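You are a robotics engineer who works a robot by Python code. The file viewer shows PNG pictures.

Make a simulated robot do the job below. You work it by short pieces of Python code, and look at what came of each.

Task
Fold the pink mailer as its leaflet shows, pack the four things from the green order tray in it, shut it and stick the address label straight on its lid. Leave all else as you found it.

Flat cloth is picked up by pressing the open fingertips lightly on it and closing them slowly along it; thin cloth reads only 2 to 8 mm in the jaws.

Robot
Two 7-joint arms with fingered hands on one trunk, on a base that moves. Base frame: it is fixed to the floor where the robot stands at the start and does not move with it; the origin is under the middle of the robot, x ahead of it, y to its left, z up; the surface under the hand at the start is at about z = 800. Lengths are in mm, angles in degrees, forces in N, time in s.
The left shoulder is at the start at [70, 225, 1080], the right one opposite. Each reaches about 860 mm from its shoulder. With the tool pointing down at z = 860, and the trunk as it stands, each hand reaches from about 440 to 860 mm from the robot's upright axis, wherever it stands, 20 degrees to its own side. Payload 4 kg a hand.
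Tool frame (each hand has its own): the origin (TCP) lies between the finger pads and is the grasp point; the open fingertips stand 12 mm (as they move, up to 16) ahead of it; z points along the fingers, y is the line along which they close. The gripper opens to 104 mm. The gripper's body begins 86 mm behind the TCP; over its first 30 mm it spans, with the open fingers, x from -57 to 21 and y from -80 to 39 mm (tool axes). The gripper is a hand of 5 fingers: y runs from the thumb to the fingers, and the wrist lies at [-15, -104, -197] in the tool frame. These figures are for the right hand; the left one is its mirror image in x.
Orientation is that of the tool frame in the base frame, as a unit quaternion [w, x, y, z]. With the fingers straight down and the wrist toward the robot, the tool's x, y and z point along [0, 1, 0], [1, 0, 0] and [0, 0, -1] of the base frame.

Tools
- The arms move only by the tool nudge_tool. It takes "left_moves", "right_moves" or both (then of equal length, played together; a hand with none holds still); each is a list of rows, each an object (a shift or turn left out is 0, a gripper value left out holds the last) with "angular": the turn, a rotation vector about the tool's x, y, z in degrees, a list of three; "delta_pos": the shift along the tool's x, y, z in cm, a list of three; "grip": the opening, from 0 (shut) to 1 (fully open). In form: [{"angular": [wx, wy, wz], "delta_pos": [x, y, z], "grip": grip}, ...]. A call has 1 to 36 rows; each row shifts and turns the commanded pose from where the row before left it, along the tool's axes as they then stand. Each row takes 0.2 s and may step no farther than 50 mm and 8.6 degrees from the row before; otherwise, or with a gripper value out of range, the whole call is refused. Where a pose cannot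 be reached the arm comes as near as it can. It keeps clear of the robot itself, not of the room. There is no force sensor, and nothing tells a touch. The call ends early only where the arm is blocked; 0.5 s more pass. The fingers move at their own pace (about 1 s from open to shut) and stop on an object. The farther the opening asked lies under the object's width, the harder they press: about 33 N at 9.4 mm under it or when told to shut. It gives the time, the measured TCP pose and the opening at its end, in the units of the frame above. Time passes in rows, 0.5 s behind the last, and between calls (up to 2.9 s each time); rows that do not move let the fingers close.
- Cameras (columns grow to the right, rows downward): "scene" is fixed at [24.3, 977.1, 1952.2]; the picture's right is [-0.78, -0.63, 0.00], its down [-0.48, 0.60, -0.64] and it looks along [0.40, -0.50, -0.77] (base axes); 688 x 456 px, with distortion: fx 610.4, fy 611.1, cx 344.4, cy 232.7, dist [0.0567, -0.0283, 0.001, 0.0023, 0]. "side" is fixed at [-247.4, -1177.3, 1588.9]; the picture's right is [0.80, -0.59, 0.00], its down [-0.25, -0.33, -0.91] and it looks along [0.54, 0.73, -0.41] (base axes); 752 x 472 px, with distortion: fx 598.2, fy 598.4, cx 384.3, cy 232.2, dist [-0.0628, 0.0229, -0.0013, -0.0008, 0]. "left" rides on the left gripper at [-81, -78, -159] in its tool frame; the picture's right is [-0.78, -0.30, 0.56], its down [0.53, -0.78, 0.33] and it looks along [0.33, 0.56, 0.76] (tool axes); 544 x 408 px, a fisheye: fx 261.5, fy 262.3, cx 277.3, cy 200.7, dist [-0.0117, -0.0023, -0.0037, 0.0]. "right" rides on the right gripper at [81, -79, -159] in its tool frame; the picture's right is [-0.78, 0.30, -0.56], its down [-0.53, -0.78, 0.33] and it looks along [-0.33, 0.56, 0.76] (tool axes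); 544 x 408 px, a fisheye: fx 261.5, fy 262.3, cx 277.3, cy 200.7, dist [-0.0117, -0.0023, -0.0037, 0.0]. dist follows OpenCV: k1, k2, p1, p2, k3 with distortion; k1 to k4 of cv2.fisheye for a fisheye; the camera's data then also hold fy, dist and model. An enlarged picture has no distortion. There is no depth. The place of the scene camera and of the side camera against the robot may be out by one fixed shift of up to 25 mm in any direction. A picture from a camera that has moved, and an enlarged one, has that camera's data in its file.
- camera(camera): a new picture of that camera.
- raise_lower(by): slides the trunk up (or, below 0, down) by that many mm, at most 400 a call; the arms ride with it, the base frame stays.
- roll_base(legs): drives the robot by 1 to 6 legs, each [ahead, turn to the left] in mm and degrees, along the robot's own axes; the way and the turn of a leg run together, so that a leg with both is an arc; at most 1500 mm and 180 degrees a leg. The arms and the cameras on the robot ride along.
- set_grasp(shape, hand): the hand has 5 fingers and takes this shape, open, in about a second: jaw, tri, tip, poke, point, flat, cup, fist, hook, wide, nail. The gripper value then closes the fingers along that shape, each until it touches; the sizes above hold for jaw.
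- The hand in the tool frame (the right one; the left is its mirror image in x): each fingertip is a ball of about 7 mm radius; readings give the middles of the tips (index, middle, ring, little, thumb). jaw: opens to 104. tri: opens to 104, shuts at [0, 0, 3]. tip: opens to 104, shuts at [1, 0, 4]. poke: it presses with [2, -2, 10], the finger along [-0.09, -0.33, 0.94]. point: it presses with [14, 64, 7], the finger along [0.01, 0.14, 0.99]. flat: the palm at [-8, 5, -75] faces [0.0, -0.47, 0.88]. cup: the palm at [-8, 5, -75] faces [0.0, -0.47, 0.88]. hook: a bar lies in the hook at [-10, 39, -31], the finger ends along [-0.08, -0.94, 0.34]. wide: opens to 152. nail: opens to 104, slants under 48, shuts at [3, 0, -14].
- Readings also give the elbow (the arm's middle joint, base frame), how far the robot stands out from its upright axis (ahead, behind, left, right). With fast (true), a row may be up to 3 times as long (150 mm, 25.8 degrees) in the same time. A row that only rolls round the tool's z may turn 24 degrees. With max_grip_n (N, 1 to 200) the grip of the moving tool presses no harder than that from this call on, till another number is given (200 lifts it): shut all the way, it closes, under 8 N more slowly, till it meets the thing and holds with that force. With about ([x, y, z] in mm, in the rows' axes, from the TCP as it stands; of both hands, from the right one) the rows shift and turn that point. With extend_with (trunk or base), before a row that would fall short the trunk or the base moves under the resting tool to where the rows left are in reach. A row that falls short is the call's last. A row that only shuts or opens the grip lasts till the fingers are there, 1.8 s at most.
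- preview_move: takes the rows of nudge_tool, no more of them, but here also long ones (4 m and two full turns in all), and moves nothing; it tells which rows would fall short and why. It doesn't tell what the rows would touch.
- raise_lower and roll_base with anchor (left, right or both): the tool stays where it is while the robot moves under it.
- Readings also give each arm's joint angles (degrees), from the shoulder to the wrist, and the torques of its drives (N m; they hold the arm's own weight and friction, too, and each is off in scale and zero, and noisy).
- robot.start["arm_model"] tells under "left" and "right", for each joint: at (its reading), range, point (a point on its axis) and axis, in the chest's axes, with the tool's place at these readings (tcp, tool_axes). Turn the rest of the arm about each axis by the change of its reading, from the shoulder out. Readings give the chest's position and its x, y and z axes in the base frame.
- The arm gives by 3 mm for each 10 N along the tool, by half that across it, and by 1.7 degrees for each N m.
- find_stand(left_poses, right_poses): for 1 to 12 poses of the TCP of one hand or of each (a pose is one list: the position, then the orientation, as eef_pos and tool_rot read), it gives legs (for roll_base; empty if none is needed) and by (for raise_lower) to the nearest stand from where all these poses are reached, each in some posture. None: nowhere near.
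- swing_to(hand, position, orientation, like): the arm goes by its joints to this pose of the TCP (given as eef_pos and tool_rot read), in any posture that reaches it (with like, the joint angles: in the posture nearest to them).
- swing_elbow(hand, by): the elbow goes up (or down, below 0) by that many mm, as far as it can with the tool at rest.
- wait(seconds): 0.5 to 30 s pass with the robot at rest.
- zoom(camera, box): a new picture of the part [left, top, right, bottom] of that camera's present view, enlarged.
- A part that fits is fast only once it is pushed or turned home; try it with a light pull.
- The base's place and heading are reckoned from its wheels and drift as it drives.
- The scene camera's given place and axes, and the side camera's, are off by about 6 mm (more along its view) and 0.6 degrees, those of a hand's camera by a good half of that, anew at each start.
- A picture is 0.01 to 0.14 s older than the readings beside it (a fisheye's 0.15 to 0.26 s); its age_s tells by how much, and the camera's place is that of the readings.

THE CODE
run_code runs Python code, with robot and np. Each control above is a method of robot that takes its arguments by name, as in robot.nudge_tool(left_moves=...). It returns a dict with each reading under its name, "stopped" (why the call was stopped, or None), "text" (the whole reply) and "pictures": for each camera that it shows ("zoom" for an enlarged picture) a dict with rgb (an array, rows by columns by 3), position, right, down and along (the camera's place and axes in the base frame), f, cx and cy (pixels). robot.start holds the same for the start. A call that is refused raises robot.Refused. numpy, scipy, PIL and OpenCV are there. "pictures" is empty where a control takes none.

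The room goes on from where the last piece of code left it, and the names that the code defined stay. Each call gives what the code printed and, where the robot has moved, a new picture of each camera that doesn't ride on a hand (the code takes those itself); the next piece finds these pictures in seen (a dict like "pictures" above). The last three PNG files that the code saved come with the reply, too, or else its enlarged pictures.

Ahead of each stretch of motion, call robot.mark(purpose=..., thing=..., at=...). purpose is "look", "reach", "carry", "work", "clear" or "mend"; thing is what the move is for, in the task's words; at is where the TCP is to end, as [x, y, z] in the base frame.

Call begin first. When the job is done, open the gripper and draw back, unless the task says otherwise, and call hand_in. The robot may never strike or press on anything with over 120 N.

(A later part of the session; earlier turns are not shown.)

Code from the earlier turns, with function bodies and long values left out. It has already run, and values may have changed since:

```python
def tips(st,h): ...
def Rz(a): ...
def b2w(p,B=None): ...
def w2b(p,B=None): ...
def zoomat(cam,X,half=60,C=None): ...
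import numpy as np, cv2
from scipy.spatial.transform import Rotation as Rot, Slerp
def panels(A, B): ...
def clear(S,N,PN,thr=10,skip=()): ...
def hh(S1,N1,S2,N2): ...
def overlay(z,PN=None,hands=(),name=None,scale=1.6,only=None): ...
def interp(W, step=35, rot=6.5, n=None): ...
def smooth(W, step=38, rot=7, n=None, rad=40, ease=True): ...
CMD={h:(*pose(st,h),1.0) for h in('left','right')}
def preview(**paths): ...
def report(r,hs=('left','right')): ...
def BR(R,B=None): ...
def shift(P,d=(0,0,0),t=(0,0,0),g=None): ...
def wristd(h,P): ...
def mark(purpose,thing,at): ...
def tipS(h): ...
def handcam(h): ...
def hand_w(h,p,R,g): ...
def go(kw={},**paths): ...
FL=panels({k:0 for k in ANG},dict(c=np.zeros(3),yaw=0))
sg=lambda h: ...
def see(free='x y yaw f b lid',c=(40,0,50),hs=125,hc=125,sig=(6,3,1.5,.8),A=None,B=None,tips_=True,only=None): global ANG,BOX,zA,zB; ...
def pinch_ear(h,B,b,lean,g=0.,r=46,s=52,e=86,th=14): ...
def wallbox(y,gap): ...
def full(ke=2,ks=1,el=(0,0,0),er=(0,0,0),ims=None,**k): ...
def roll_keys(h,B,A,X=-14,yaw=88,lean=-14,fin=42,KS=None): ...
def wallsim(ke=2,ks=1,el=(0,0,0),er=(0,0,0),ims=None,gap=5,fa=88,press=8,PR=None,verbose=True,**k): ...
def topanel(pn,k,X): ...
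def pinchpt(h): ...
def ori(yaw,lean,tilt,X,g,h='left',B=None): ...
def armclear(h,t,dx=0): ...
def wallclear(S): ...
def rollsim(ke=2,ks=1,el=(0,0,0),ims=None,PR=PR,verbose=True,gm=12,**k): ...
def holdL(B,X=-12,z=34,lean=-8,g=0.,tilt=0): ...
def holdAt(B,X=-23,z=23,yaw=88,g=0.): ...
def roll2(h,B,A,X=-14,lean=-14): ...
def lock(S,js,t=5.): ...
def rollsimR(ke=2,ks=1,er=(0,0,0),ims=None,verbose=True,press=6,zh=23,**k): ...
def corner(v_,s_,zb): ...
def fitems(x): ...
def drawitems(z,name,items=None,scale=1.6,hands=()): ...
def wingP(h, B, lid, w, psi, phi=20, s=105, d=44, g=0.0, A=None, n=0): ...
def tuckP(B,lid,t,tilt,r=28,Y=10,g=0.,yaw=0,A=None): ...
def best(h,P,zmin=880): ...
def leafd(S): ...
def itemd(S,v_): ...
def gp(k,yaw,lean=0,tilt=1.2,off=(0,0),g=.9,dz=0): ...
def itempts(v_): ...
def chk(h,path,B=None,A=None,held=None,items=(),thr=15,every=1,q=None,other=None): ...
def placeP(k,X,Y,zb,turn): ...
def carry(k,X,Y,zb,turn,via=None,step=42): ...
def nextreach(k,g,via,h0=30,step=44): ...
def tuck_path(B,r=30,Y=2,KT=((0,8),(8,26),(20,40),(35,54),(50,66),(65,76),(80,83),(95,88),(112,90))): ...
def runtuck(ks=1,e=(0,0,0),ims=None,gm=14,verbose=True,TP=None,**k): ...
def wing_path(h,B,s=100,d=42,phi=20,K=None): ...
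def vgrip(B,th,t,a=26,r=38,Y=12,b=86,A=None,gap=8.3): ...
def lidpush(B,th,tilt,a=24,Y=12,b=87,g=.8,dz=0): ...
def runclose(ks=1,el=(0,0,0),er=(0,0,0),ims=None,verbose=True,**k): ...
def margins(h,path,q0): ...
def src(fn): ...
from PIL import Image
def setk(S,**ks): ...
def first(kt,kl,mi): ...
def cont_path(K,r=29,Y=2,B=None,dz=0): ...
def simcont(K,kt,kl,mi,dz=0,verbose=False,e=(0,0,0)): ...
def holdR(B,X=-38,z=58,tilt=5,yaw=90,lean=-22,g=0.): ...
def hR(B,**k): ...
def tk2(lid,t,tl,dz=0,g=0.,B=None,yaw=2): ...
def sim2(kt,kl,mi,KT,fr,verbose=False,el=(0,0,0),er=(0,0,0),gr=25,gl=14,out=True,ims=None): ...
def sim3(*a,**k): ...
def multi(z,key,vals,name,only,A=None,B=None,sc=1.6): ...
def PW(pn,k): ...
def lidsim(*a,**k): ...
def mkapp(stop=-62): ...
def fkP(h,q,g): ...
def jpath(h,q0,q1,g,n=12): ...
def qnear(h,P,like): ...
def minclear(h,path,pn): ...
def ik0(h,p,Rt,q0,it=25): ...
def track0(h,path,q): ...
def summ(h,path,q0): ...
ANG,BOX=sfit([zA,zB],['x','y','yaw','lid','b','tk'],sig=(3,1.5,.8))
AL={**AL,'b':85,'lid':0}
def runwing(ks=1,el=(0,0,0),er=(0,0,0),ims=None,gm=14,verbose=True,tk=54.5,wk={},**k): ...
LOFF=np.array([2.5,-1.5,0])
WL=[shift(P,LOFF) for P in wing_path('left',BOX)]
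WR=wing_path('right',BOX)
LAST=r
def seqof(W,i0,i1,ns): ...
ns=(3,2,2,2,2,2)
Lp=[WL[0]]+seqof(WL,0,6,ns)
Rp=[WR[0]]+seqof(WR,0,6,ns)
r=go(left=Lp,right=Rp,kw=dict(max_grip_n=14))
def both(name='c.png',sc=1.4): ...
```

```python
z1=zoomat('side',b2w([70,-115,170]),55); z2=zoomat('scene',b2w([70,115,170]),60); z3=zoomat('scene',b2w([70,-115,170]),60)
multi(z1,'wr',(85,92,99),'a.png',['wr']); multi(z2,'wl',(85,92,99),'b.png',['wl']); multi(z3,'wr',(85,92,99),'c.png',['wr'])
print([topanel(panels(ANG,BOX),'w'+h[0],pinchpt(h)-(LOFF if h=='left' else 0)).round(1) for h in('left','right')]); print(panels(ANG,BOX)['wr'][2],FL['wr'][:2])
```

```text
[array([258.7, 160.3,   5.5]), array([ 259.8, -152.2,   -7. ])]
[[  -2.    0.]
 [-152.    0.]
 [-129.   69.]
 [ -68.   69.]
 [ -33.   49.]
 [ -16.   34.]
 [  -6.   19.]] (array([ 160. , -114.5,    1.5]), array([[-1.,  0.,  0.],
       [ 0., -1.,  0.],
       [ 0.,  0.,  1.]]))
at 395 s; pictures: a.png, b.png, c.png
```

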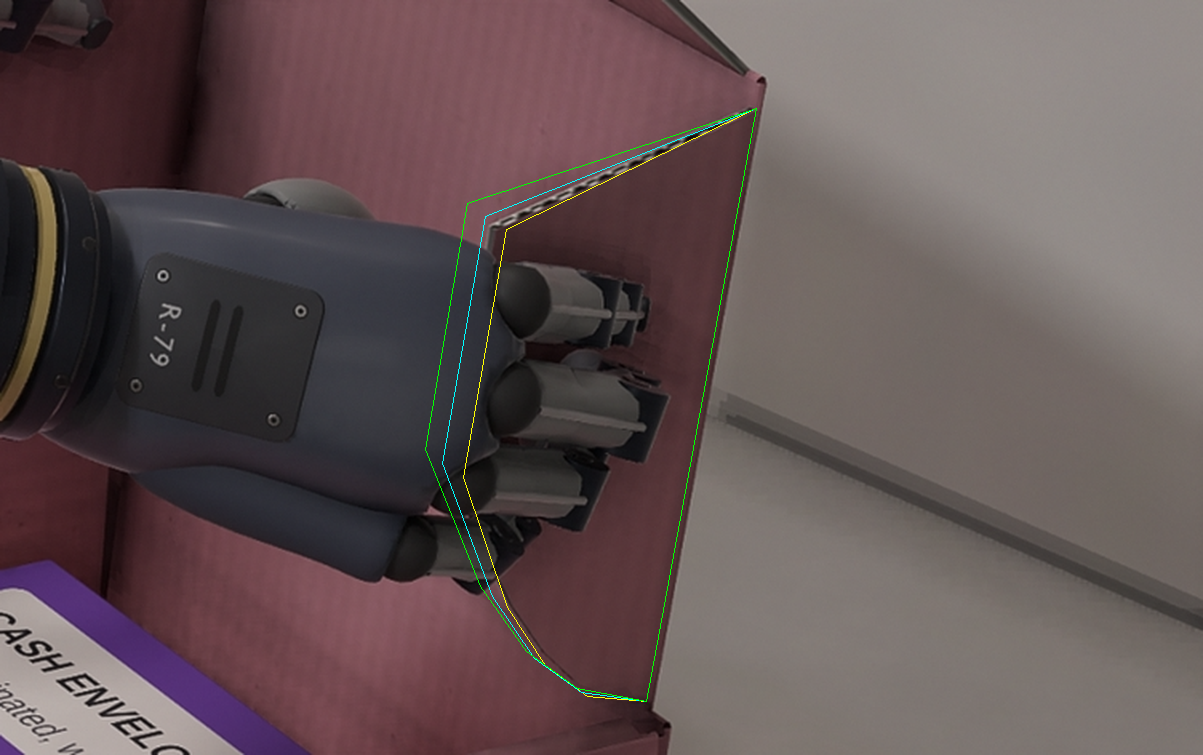

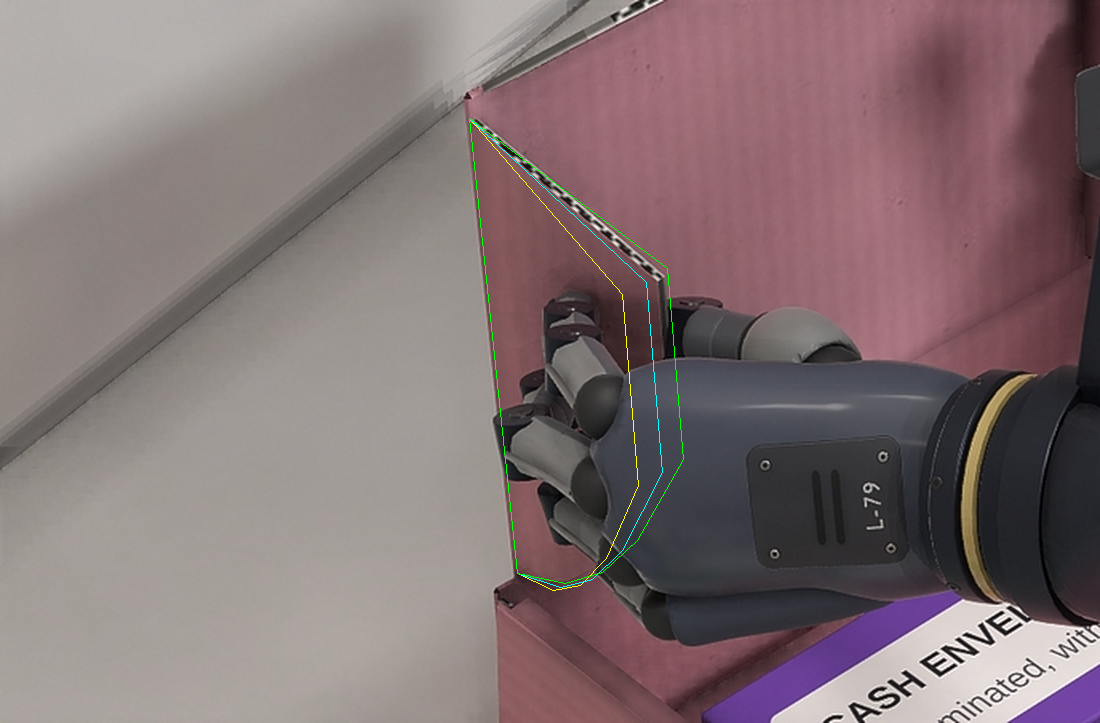

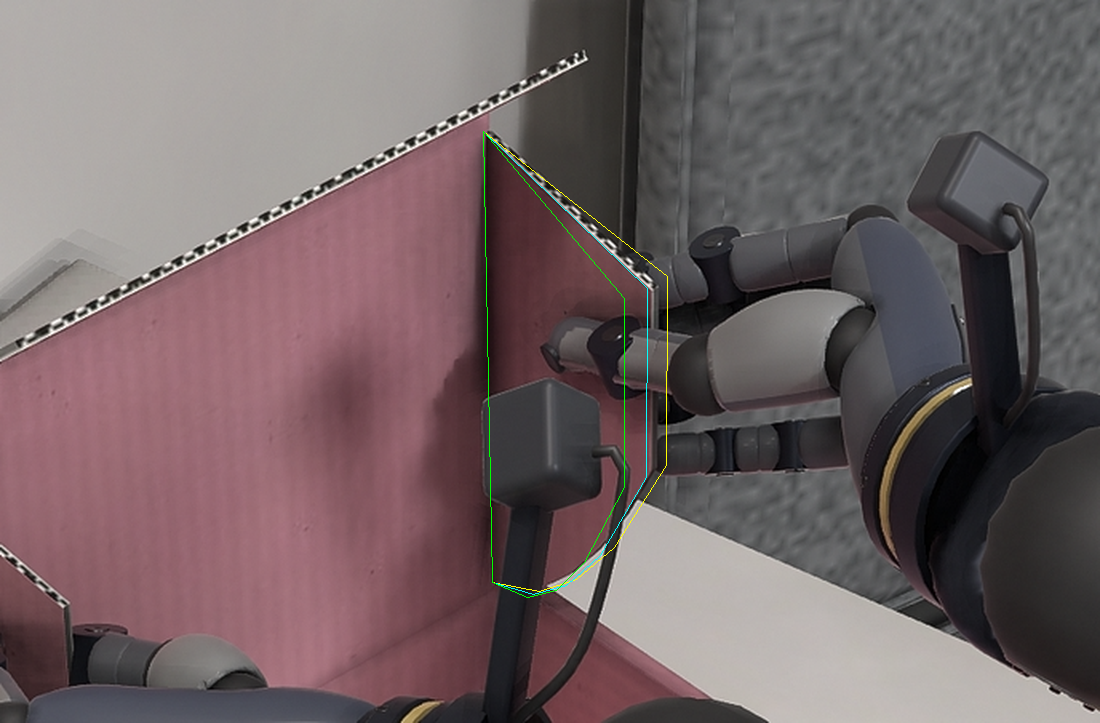

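```python
ANG.update(wl=96.,wr=89.5)
Bw=BOX; A0={**ANG}
def lidrot(h,dl,dY,dpsi=0):
    p,R,g=CW0[h]; pn0=panels(A0,Bw); pn1=panels({**A0,'lid':A0['lid']+dl},Bw)
    X=p+R@[0,-1.5,3.5]; o0,R0_,_=pn0['lid']; o1_,R1_,_=pn1['lid']; X1=o1_+R1_@R0_.T@(X-o0)+BR(np.eye(3),Bw)@[0,-sg(h)*dY,0]
    R1=Rz(-sg(h)*-dpsi)@R
    return (X1-R1@[0,-1.5,3.5],R1,g)
CW0={h:CMD[h] for h in('left','right')}
print(sg('left'),sg('right'),np.degrees(Rot.from_matrix(lidrot('right',0,0,4)[1]@wingP('right',BOX,0,100,72)[1].T).as_rotvec()).round(1),np.degrees(Rot.from_matrix(lidrot('right',0,0,0)[1]@wingP('right',BOX,0,100,68)[1].T).as_rotvec()).round(1))
KL=((5,0,0),(11,0,0),(17,-1,0),(23,-2,0),(29,-4,0),(35,-6,0),(39,-7,0),(43,-8,0)); KR=((5,2,2),(11,3,3),(17,3,3),(23,2,3),(29,0,2),(35,-2,1),(39,-3,0),(43,-4,0))
Lp=[lidrot('left',*k) for k in KL]; Rp=[lidrot('right',*k) for k in KR]
for i in(0,3,7):
    A_={**A0,'lid':A0['lid']+KL[i][0]}
    print(i,Lp[i][0].round(),Rp[i][0].round(),hh(*hand_w('left',*Lp[i]),*hand_w('right',*Rp[i])),[c for c in clear(*hand_w('left',*Lp[i]),panels(A_,Bw),30) if 'wl' not in c],[c for c in clear(*hand_w('right',*Rp[i]),panels(A_,Bw),30) if 'wr' not in c])
summ('left',[CMD['left']]+Lp,np.array(LAST['left_joint angles'],float)); summ('right',[CMD['right']]+Rp,np.array(LAST['right_joint angles'],float))
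r=preview(left=Lp,right=Rp)
```

```text
1 -1 [-0.  -0.   1.6] [ 0.  -0.   1.6]
0 [779.  -1. 984.] [ 742. -208.  984.] 75(wrist-wrist) ['lid:ixT 28'] ['lid:ixT 25']
3 [751.   7. 967.] [ 713. -203.  968.] 73(wrist-wrist) ['lid:ixT 27'] ['lid:ixT 24']
7 [728.  17. 938.] [ 687. -204.  940.] 97(wrist-wrist) ['efl:ltT 17', 'lid:ixT 26', 'ol:ltT 13', 'brl:ltT 13', 'il:ltT 15'] ['efr:ltT 22', 'lid:ixT 23', 'or:ltT 17', 'brr:ltT 17', 'ir:ltT 20']
left margins [ 87.  28. 112.  43. 125.  47.  38.] q6 -68.0 -67.0 err 0.0 elz 891.0 |ely| 201.0 end [ 21.  10. -35. 101. -39. -67. 134.   0. 311. 242. 891.]
right margins [ 87.  28. 111.  42. 124.  43.  38.] q6 -72.0 -67.0 err 0.0 elz 891.0 |ely| 279.0 end [  21.   10.  -36.  102.  -39.  -68.  134.    0.  225. -290.  891.]
every row is in reach
at 395 s; pictures: scene, side
```

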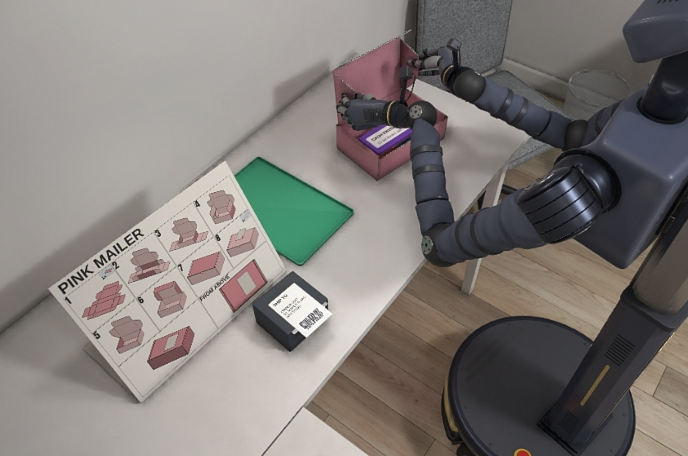

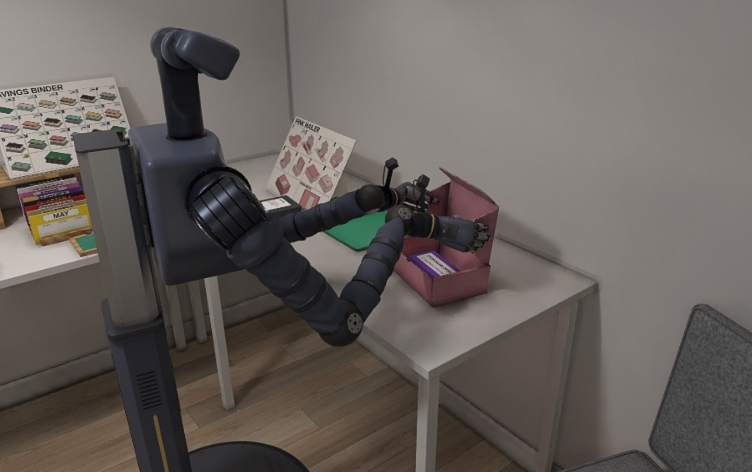

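```python
mark('work','pink mailer lid',Rp[3][0])
r=go(left=Lp[:4],right=Rp[:4],kw=dict(max_grip_n=14))
see(free='x y yaw b lid',c=(20,0,140),hs=120,hc=130,A=dict(lid=19,wl=94,wr=92))
both()
```

```text
t 396.6 rows 4 chest [65.7, 7.9, 1188.6]
left at [749.5  11.6 971.5] err [-1.1  5.1  4.8] rot err [-0.2 -1.4  1.1] open 1.9 q [ 30.  12. -41.  99. -35. -72. 138.] elbow [356. 251. 916.]
right at [ 710.9 -207.4  973.8] err [-2.1 -4.5  5.9] rot err [-0.1 -1.  -1. ] open 0.7 q [ 28.   9. -38.  99. -39. -74. 136.] elbow [ 265. -289.  909.]
{'x': 707.1, 'y': -87.2, 'yaw': -11.6, 'b': 85.8, 'lid': 14.1} inl 0.37 outside 2
at 397 s; pictures: scene, side, a.png, b.png, c.png
```

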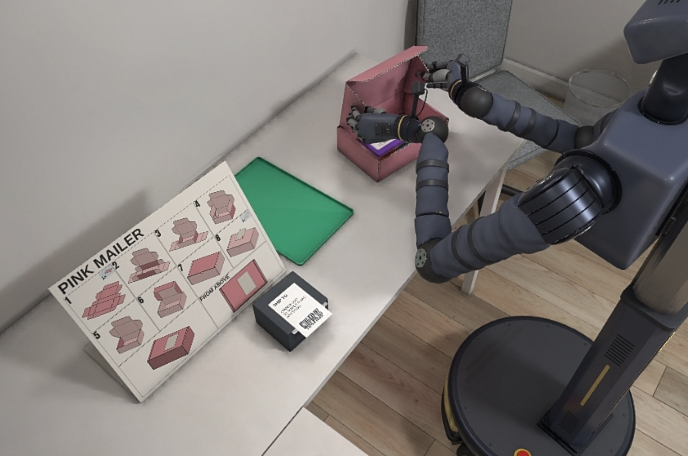

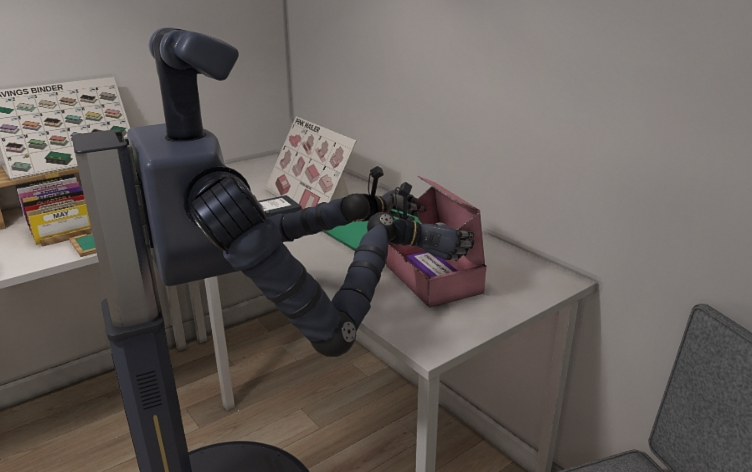

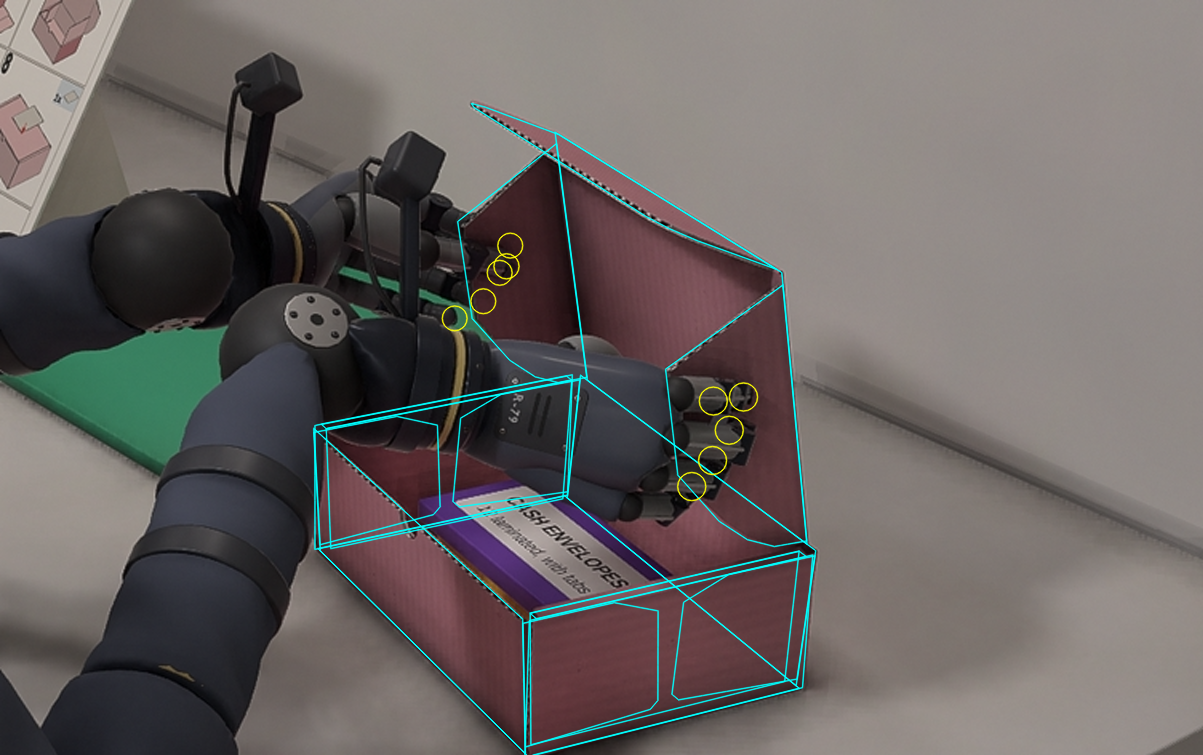

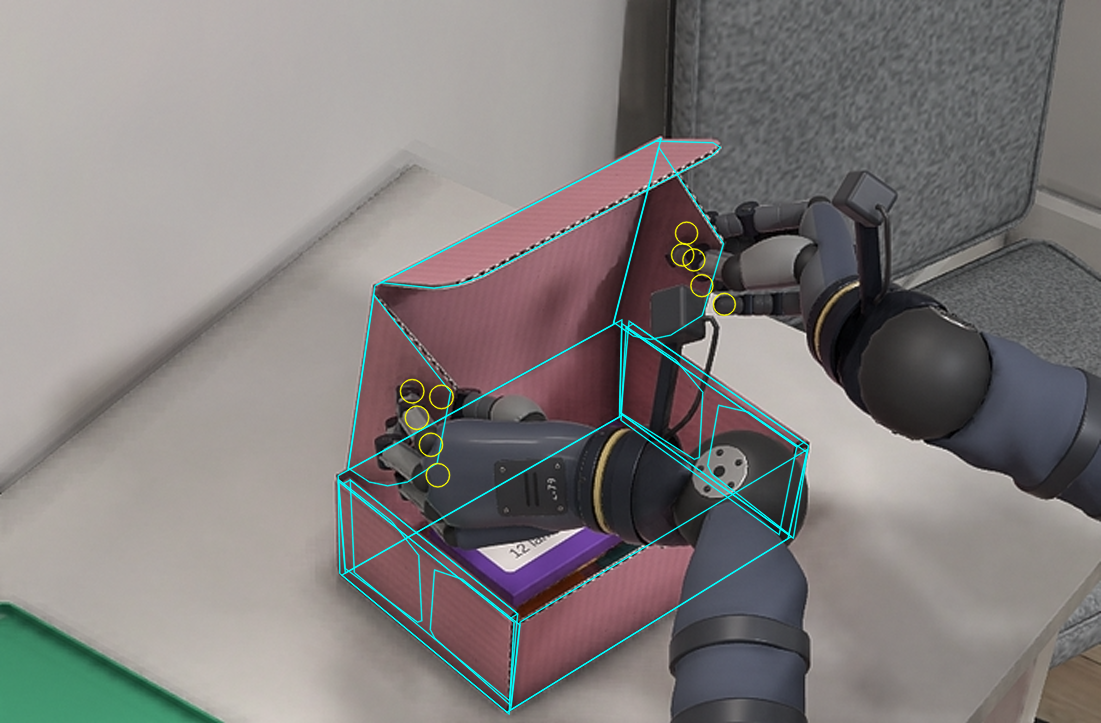

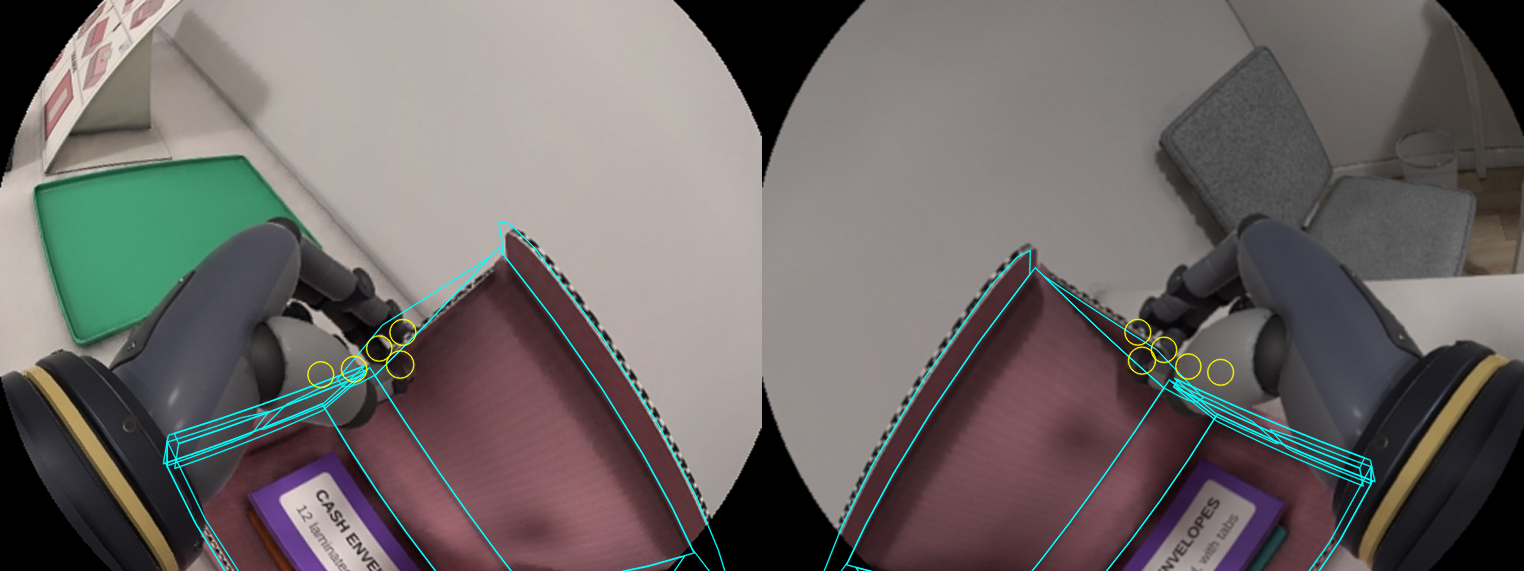

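```python
z1=zoomat('side',b2w([50,-115,90]),45); z2=zoomat('scene',b2w([50,115,90]),50); z3=zoomat('scene',b2w([50,-115,110]),50)
multi(z1,'wr',(85,99),'a.png',['wr']); multi(z2,'wl',(90,102),'b.png',['wl']); multi(z3,'wr',(85,99),'c.png',['wr'])
print([topanel(panels(ANG,BOX),'w'+h[0],pinchpt(h)-(LOFF if h=='left' else 0)).round(1) for h in('left','right')])
```

```text
[array([258.4, 164.3,   7. ]), array([ 258.1, -154.9,   -2.9])]
at 397 s; pictures: a.png, b.png, c.png
```

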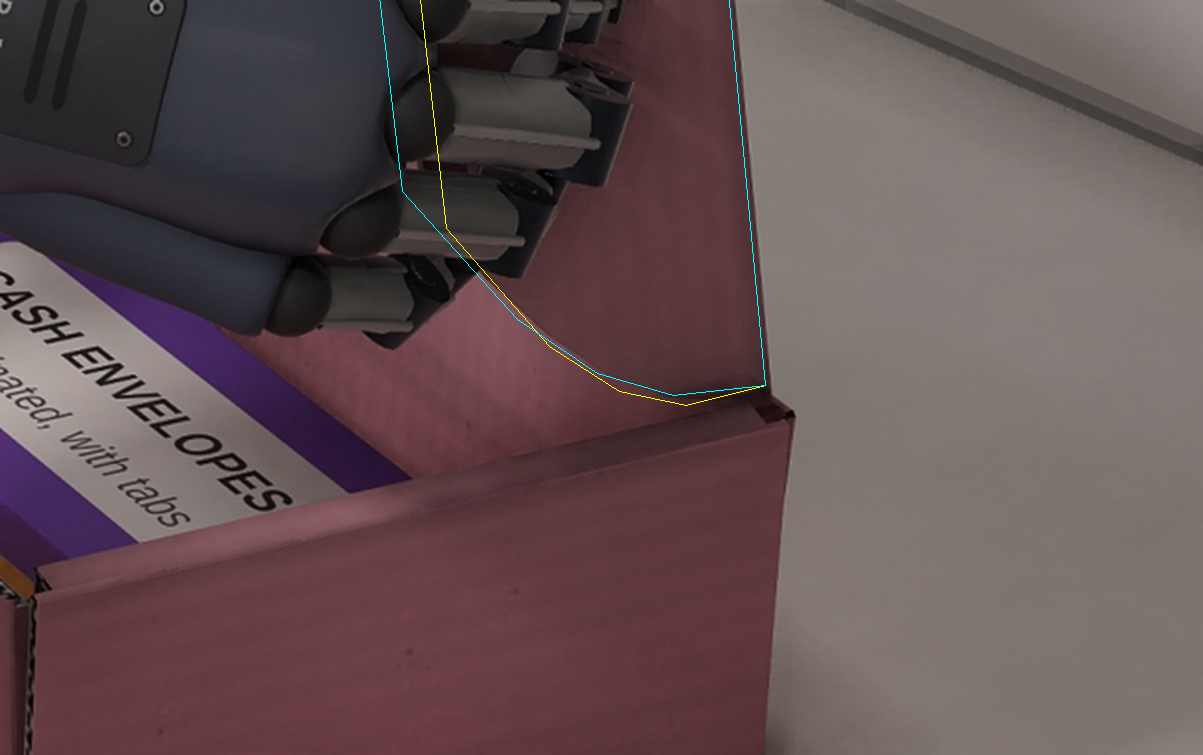

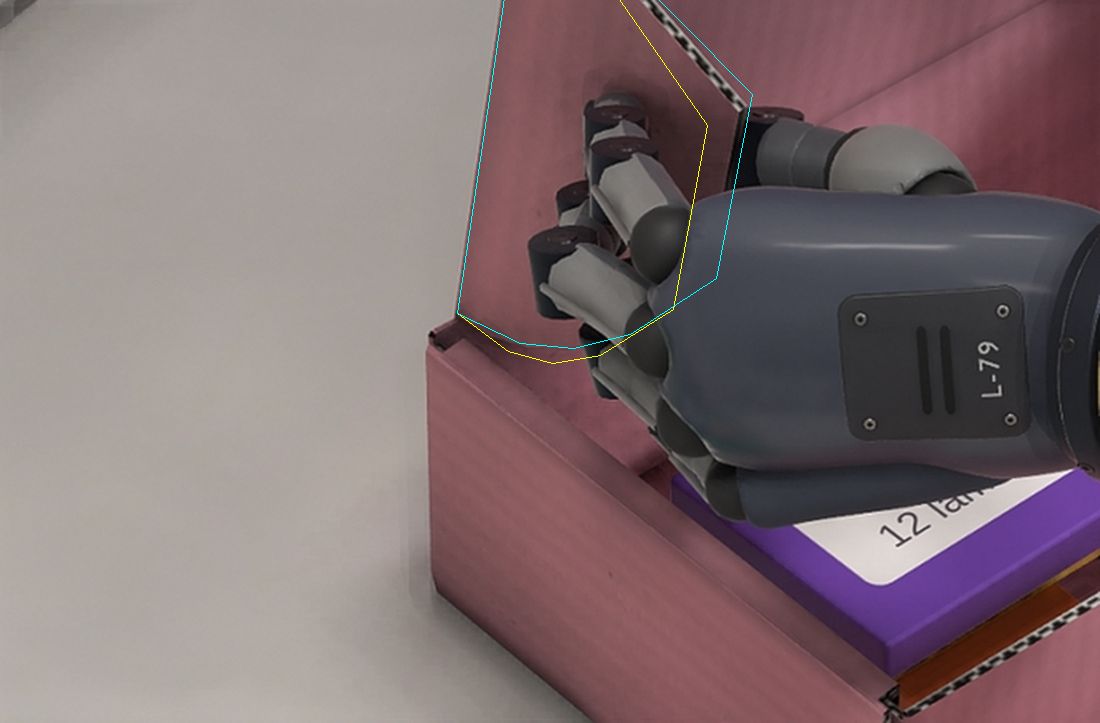

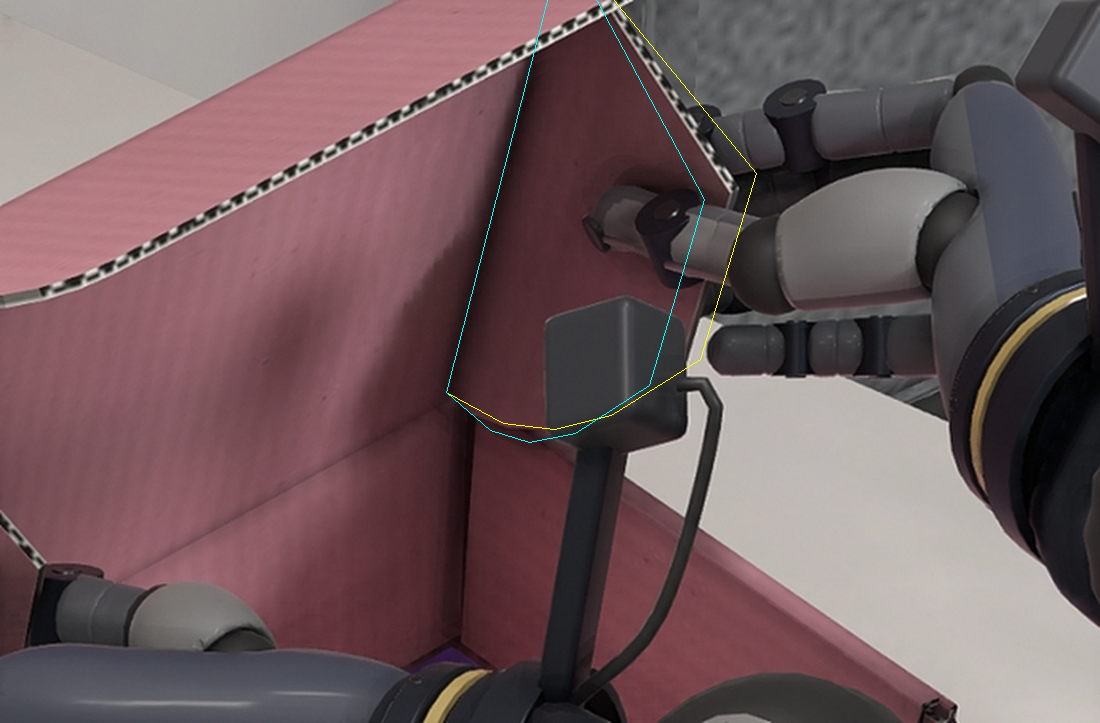

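```python
ANG.update(wl=100.,wr=91.); Bw=BOX; A0={**ANG}; CW0={h:CMD[h] for h in('left','right')}
KL=((5,-1,0),(10,-2,0),(15,-4,0),(20,-6,0),(24,-8,0),(27,-10,0)); KR=((5,0,0),(10,0,0),(15,0,0),(20,-1,-1),(24,-2,-2),(27,-3,-3))
Lp=[lidrot('left',*k) for k in KL]; Rp=[lidrot('right',*k) for k in KR]
A_={**A0,'lid':A0['lid']+27}
print(Lp[-1][0].round(),Rp[-1][0].round(),[c for c in clear(*hand_w('left',*Lp[-1]),panels(A_,Bw),30) if 'wl' not in c],[c for c in clear(*hand_w('right',*Rp[-1]),panels(A_,Bw),30) if 'wr' not in c])
r=preview(left=Lp,right=Rp)
if 'every row is in reach' in r['text']:
    mark('work','pink mailer lid',Rp[-1][0])
    r=go(left=Lp,right=Rp,kw=dict(max_grip_n=12))
    see(free='x y yaw b lid',c=(0,0,120),hs=120,hc=130,A=dict(lid=38,wl=91,wr=89))
    both()
```

```text
[722.  23. 930.] [ 681. -199.  933.] ['efl:ltT 9', 'lid:ixT 29', 'ol:ltT 5', 'brl:ltT 5', 'il:ltT 8'] ['efr:ltT 17', 'lid:ixT 24', 'or:ltT 11', 'brr:ltT 11', 'ir:ltT 15']
every row is in reach
t 398.3 rows 6 chest [65.7, 7.6, 1188.9]
left at [721.9  24.8 933.9] err [0.2 2.2 3.8] rot err [-0.1 -1.   0.6] open 1.4 q [ 24.  16. -42. 102. -38. -70. 142.] elbow [323. 274. 900.]
right at [ 678.8 -203.8  938.4] err [-1.8 -4.4  4.9] rot err [-0.3 -0.8 -1. ] open 0.6 q [ 22.  12. -39. 103. -40. -71. 138.] elbow [ 224. -301.  894.]
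{'x': 707.9, 'y': -87.0, 'yaw': -11.7, 'b': 85.7, 'lid': 38.6} inl 0.44 outside 15
at 398 s; pictures: scene, side, a.png, b.png, c.png
```

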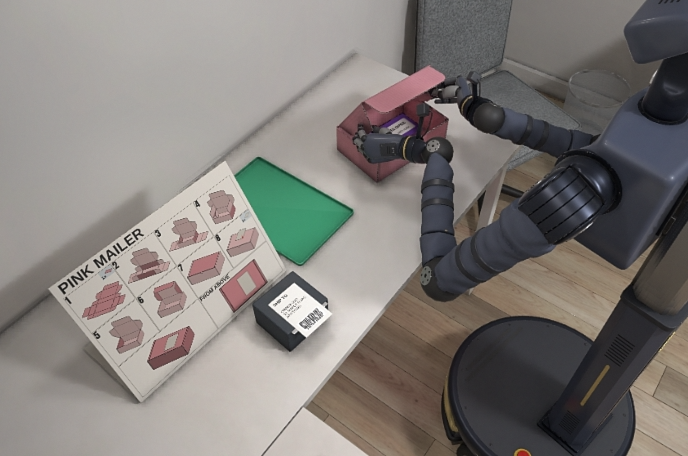

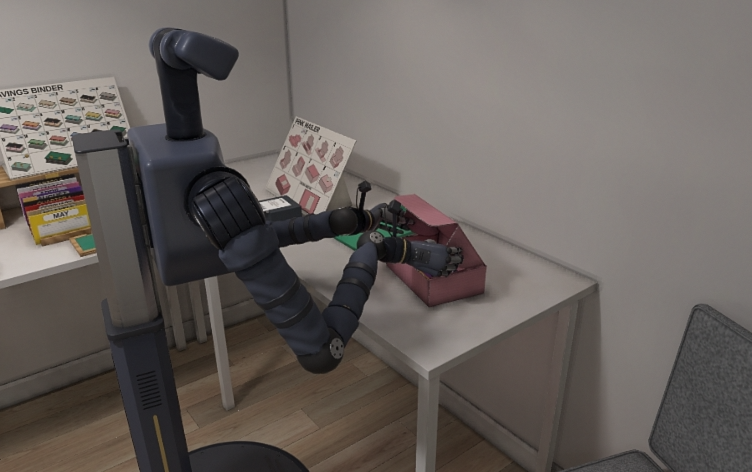

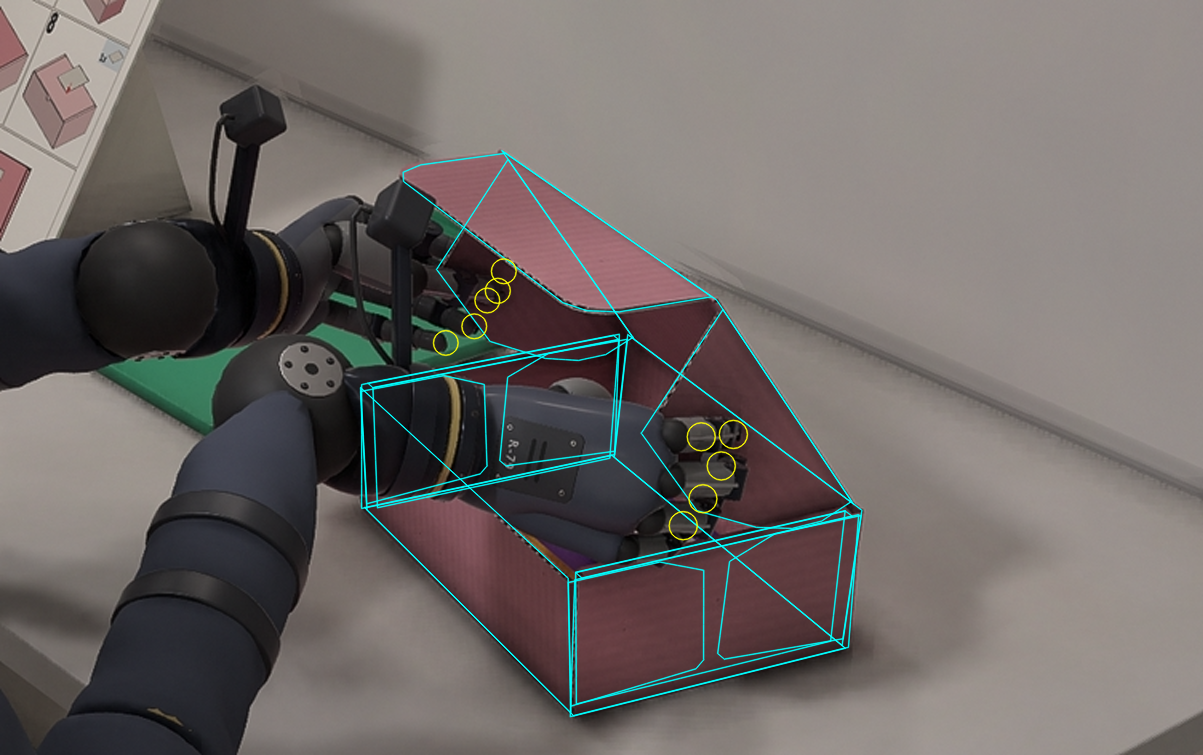

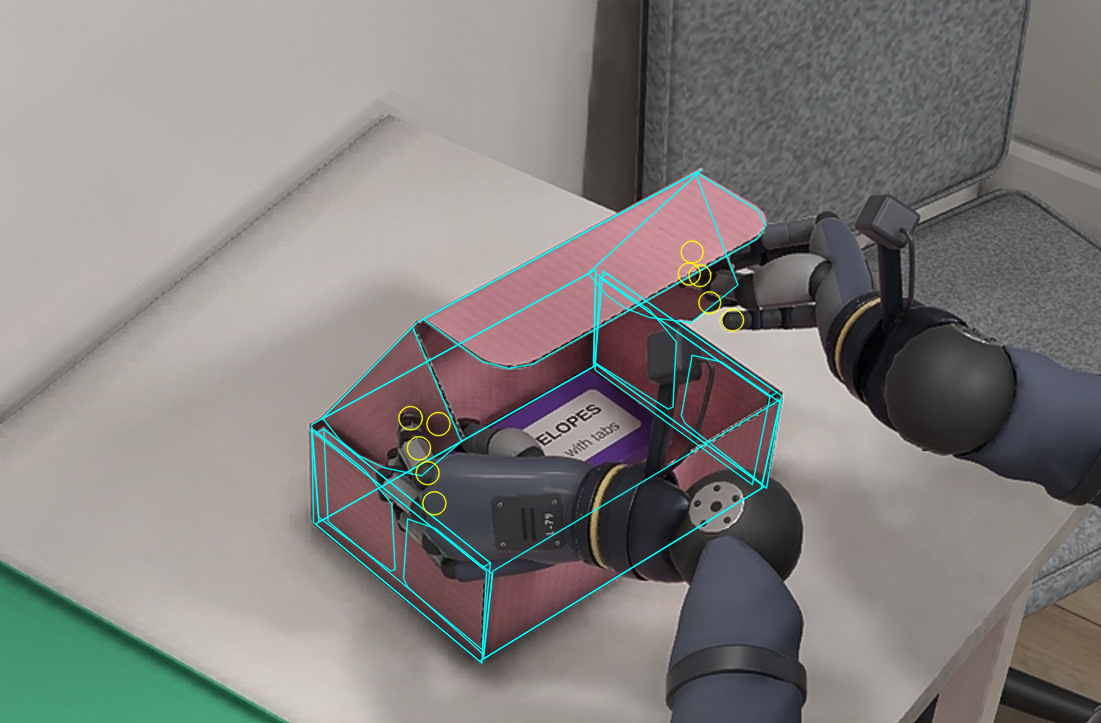

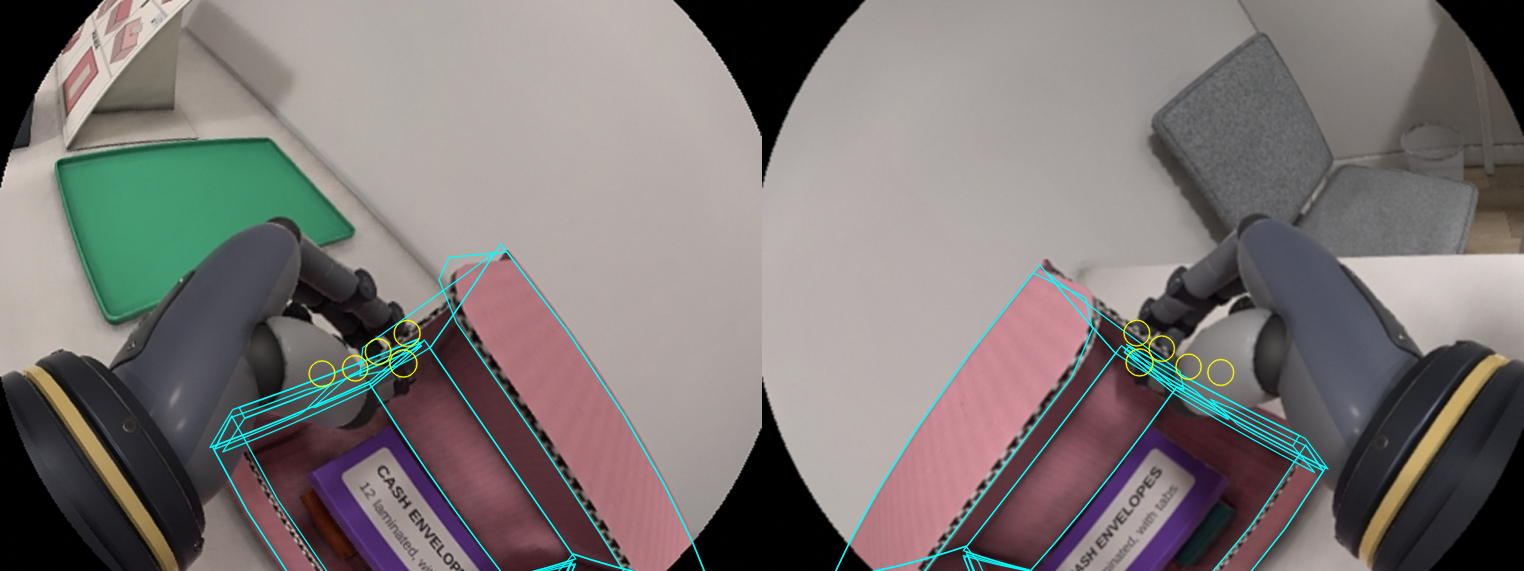

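```python
z1=zoomat('side',b2w([40,-115,90]),42); z2=zoomat('scene',b2w([40,115,90]),45); z3=zoomat('side',b2w([50,115,90]),42)
Image.fromarray(z1['rgb']).resize((1128,708),Image.LANCZOS).save('a.png'); Image.fromarray(z2['rgb']).resize((1032,684),Image.LANCZOS).save('b.png'); Image.fromarray(np.clip(z3['rgb']*1.5,0,255).astype('uint8')).resize((1128,708),Image.LANCZOS).save('c.png')
print([topanel(panels(ANG,BOX),'w'+h[0],pinchpt(h)-(LOFF if h=='left' else 0)).round(1) for h in('left','right')])
for h in('left','right'): print(np.array([w2b(t) for t in tips(LAST,h)]).round())
```

```text
[array([257.1, 165.5,   3.7]), array([ 255.3, -157.1,   -3. ])]
[[  0. 115. 138.]
 [ -9. 116. 122.]
 [-17. 116. 107.]
 [-32. 123.  97.]
 [-10. 102. 133.]]
[[   5. -124.  141.]
 [  -2. -126.  126.]
 [ -12. -127.  110.]
 [ -27. -134.  102.]
 [  -6. -111.  136.]]
at 398 s; pictures: a.png, b.png, c.png
```

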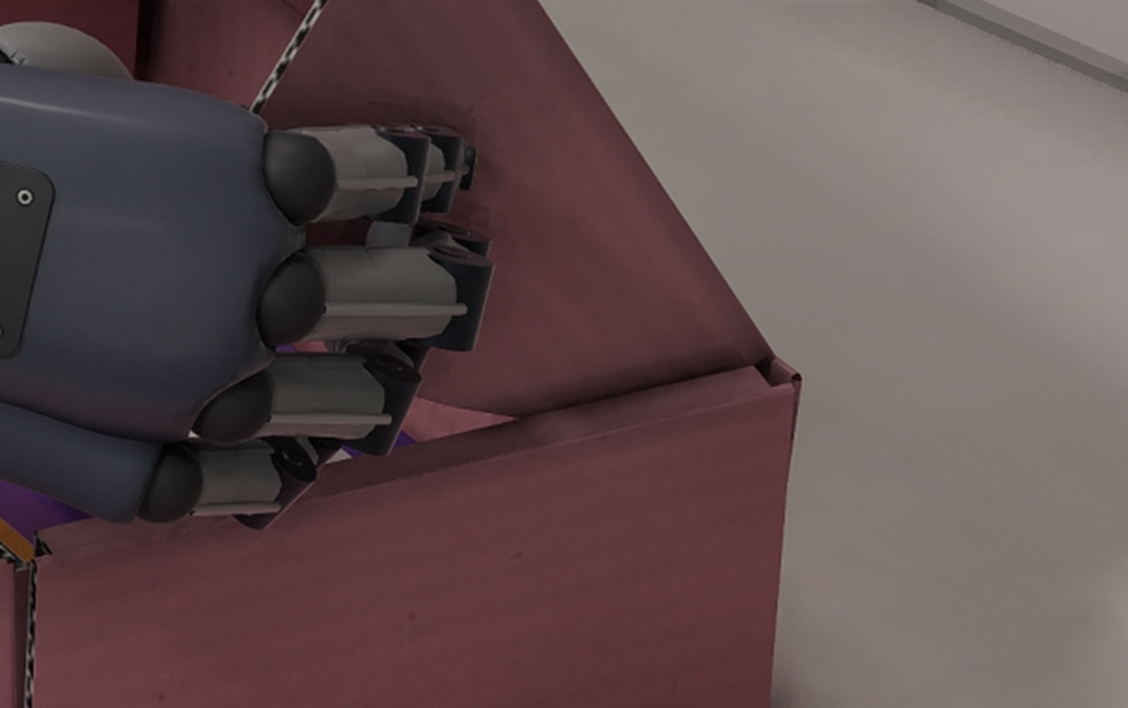

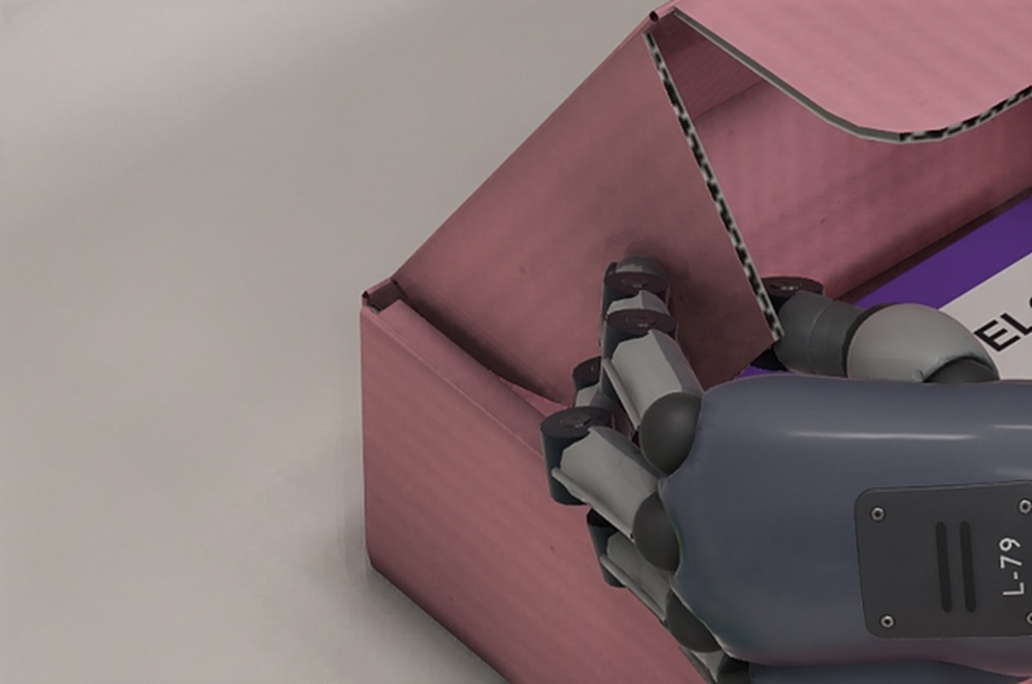

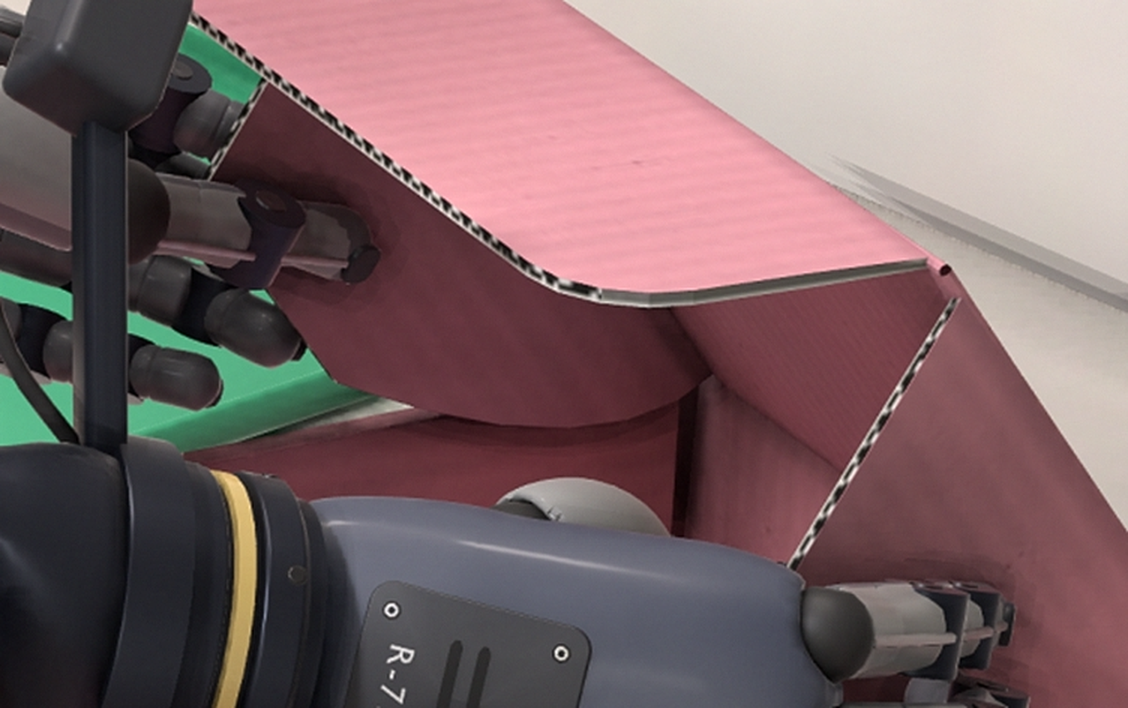

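```python
ANG.update(wl=96.,wr=89.); Bw=BOX; A0={**ANG}; CW0={h:CMD[h] for h in('left','right')}
def tiltof(R): z_=BR(np.eye(3),BOX).T@R[:,2]; return round(np.degrees(np.arctan2(z_[0],-z_[2])))
KV2=((39,58,26,42),(42,85,26,42),(46,112,26,42),(55,112,26,40),(63,108,26,36),(70,104,26,32),(75,100,26,26))
V=[vgrip(BOX,*K) for K in KV2]
for P in V: print(w2b(P[0]).round(),tiltof(P[1]),round(P[2],2),int(wristd('left',P)))
Rh=lidrot('right',6,-1); Lh=lidrot('left',4,-2)
A1={**A0,'lid':A0['lid']+5,'wl':87}; pn1=panels(A1,BOX)
oL=shift(Lh,g=.26); b1=shift(oL,t=(0,0,-42),g=.3)
V0=shift(V[0],t=(0,0,-38))
qL=np.array(LAST['left_joint angles'],float)
for m1,m2 in(((-80,165,165),(-60,150,260)),((-85,150,180),(-70,110,265))):
    Lp=[Lh,oL]+smooth([oL,b1,(b2w(m1),interp([b1,V0],n=6)[0][1],.36),(b2w(m2),interp([b1,V0],n=2)[0][1],.42),V0,V[0]],step=35,rot=8,rad=30)
    T_=summ('left',Lp+V,qL); print(len(Lp),[minclear('left',[P],pn1) for P in Lp],[hh(*hand_w('left',*P),*hand_w('right',*Rh)) for P in Lp[::2]])
print(T_[::5].round())
```

```text
[-23.  12. 201.] -15 0.51 544
[-28.  12. 186.] 4 0.45 471
[-29.  12. 170.] 26 0.37 421
[-41.  12. 152.] 34 0.36 408
[-51.  12. 136.] 36 0.34 405
[-57.  12. 121.] 38 0.33 406
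[-61.  12. 112.] 35 0.3 406
left margins [ 85.  31.  70.  19. 116.  16.  30.] q6 -99.0 -70.0 err 0.0 elz 899.0 |ely| 189.0 end [ 50.  25. -76. 109. -16. -77.  79.   0. 424. 300. 994.]
19 [-8.0, 4.0, 10.0, 6.0, 26.0, 39.0, 30.0, 25.0, 32.0, 45.0, 48.0, 42.0, 32.0, 28.0, 27.0, 27.0, 25.0, 7.0, -2.0] ['101(wrist-wrist)', '106(wrist-wrist)', '171(wrist-wrist)', '199(cam-cam)', '205(th-cam)', '195(th-cam)', '167(th-cam)', '142(th-cam)', '122(th-cam)', '115(ixT-th)']
left margins [ 86.  30.  73.  17. 119.  14.  30.] q6 -101.0 -70.0 err 0.0 elz 899.0 |ely| 185.0 end [ 47.  24. -74. 109. -17. -77.  77.   0. 417. 298. 985.]
19 [-8.0, 4.0, 10.0, 9.0, 28.0, 23.0, 13.0, 15.0, 28.0, 44.0, 46.0, 39.0, 34.0, 30.0, 27.0, 27.0, 25.0, 7.0, -2.0] ['101(wrist-wrist)', '106(wrist-wrist)', '164(wrist-wrist)', '186(cam-cam)', '172(th-cam)', '158(th-cam)', '142(th-cam)', '129(th-cam)', '120(th-cam)', '115(ixT-th)']
[[  23.   16.  -42.  102.  -37.  -70.  142.    0.  321.  275.  900.]
 [  20.   21.  -41.  111.  -33.  -73.  137.    0.  307.  302.  900.]
 [  22.   29.  -38.  123.  -18.  -78.  124.    0.  315.  348.  922.]
 [  29.   33.  -37.  127.   -2.  -84.  111.    0.  348.  363.  951.]
 [  40.   33.  -37.  125.   13.  -91.   99.    0.  391.  353.  984.]
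 [  51.   30.  -38.  119.   26.  -97.   88.    0.  428.  334. 1018.]
 [  58.   26.  -41.  110.   33.  -99.   78.    0.  453.  309. 1044.]
 [  65.   21.  -45.   98.   38. -100.   67.    0.  472.  277. 1068.]
 [  71.   15.  -48.   85.   42. -101.   56.    0.  486.  239. 1095.]
 [  76.    7.  -52.   70.   45. -101.   44.    0.  492.  195. 1120.]
 [  72.    9.  -55.   75.   43.  -98.   46.    0.  487.  203. 1097.]
 [  66.   15.  -58.   90.   32.  -92.   53.    0.  477.  237. 1068.]
 [  61.   19.  -63.  100.   17.  -86.   61.    0.  464.  262. 1044.]
 [  55.   22.  -68.  106.   -1.  -80.   69.    0.  446.  282. 1018.]
 [  49.   24.  -73.  109.  -17.  -77.   77.    0.  421.  297.  989.]]
at 398 s; pictures: none, as the robot has not moved
```

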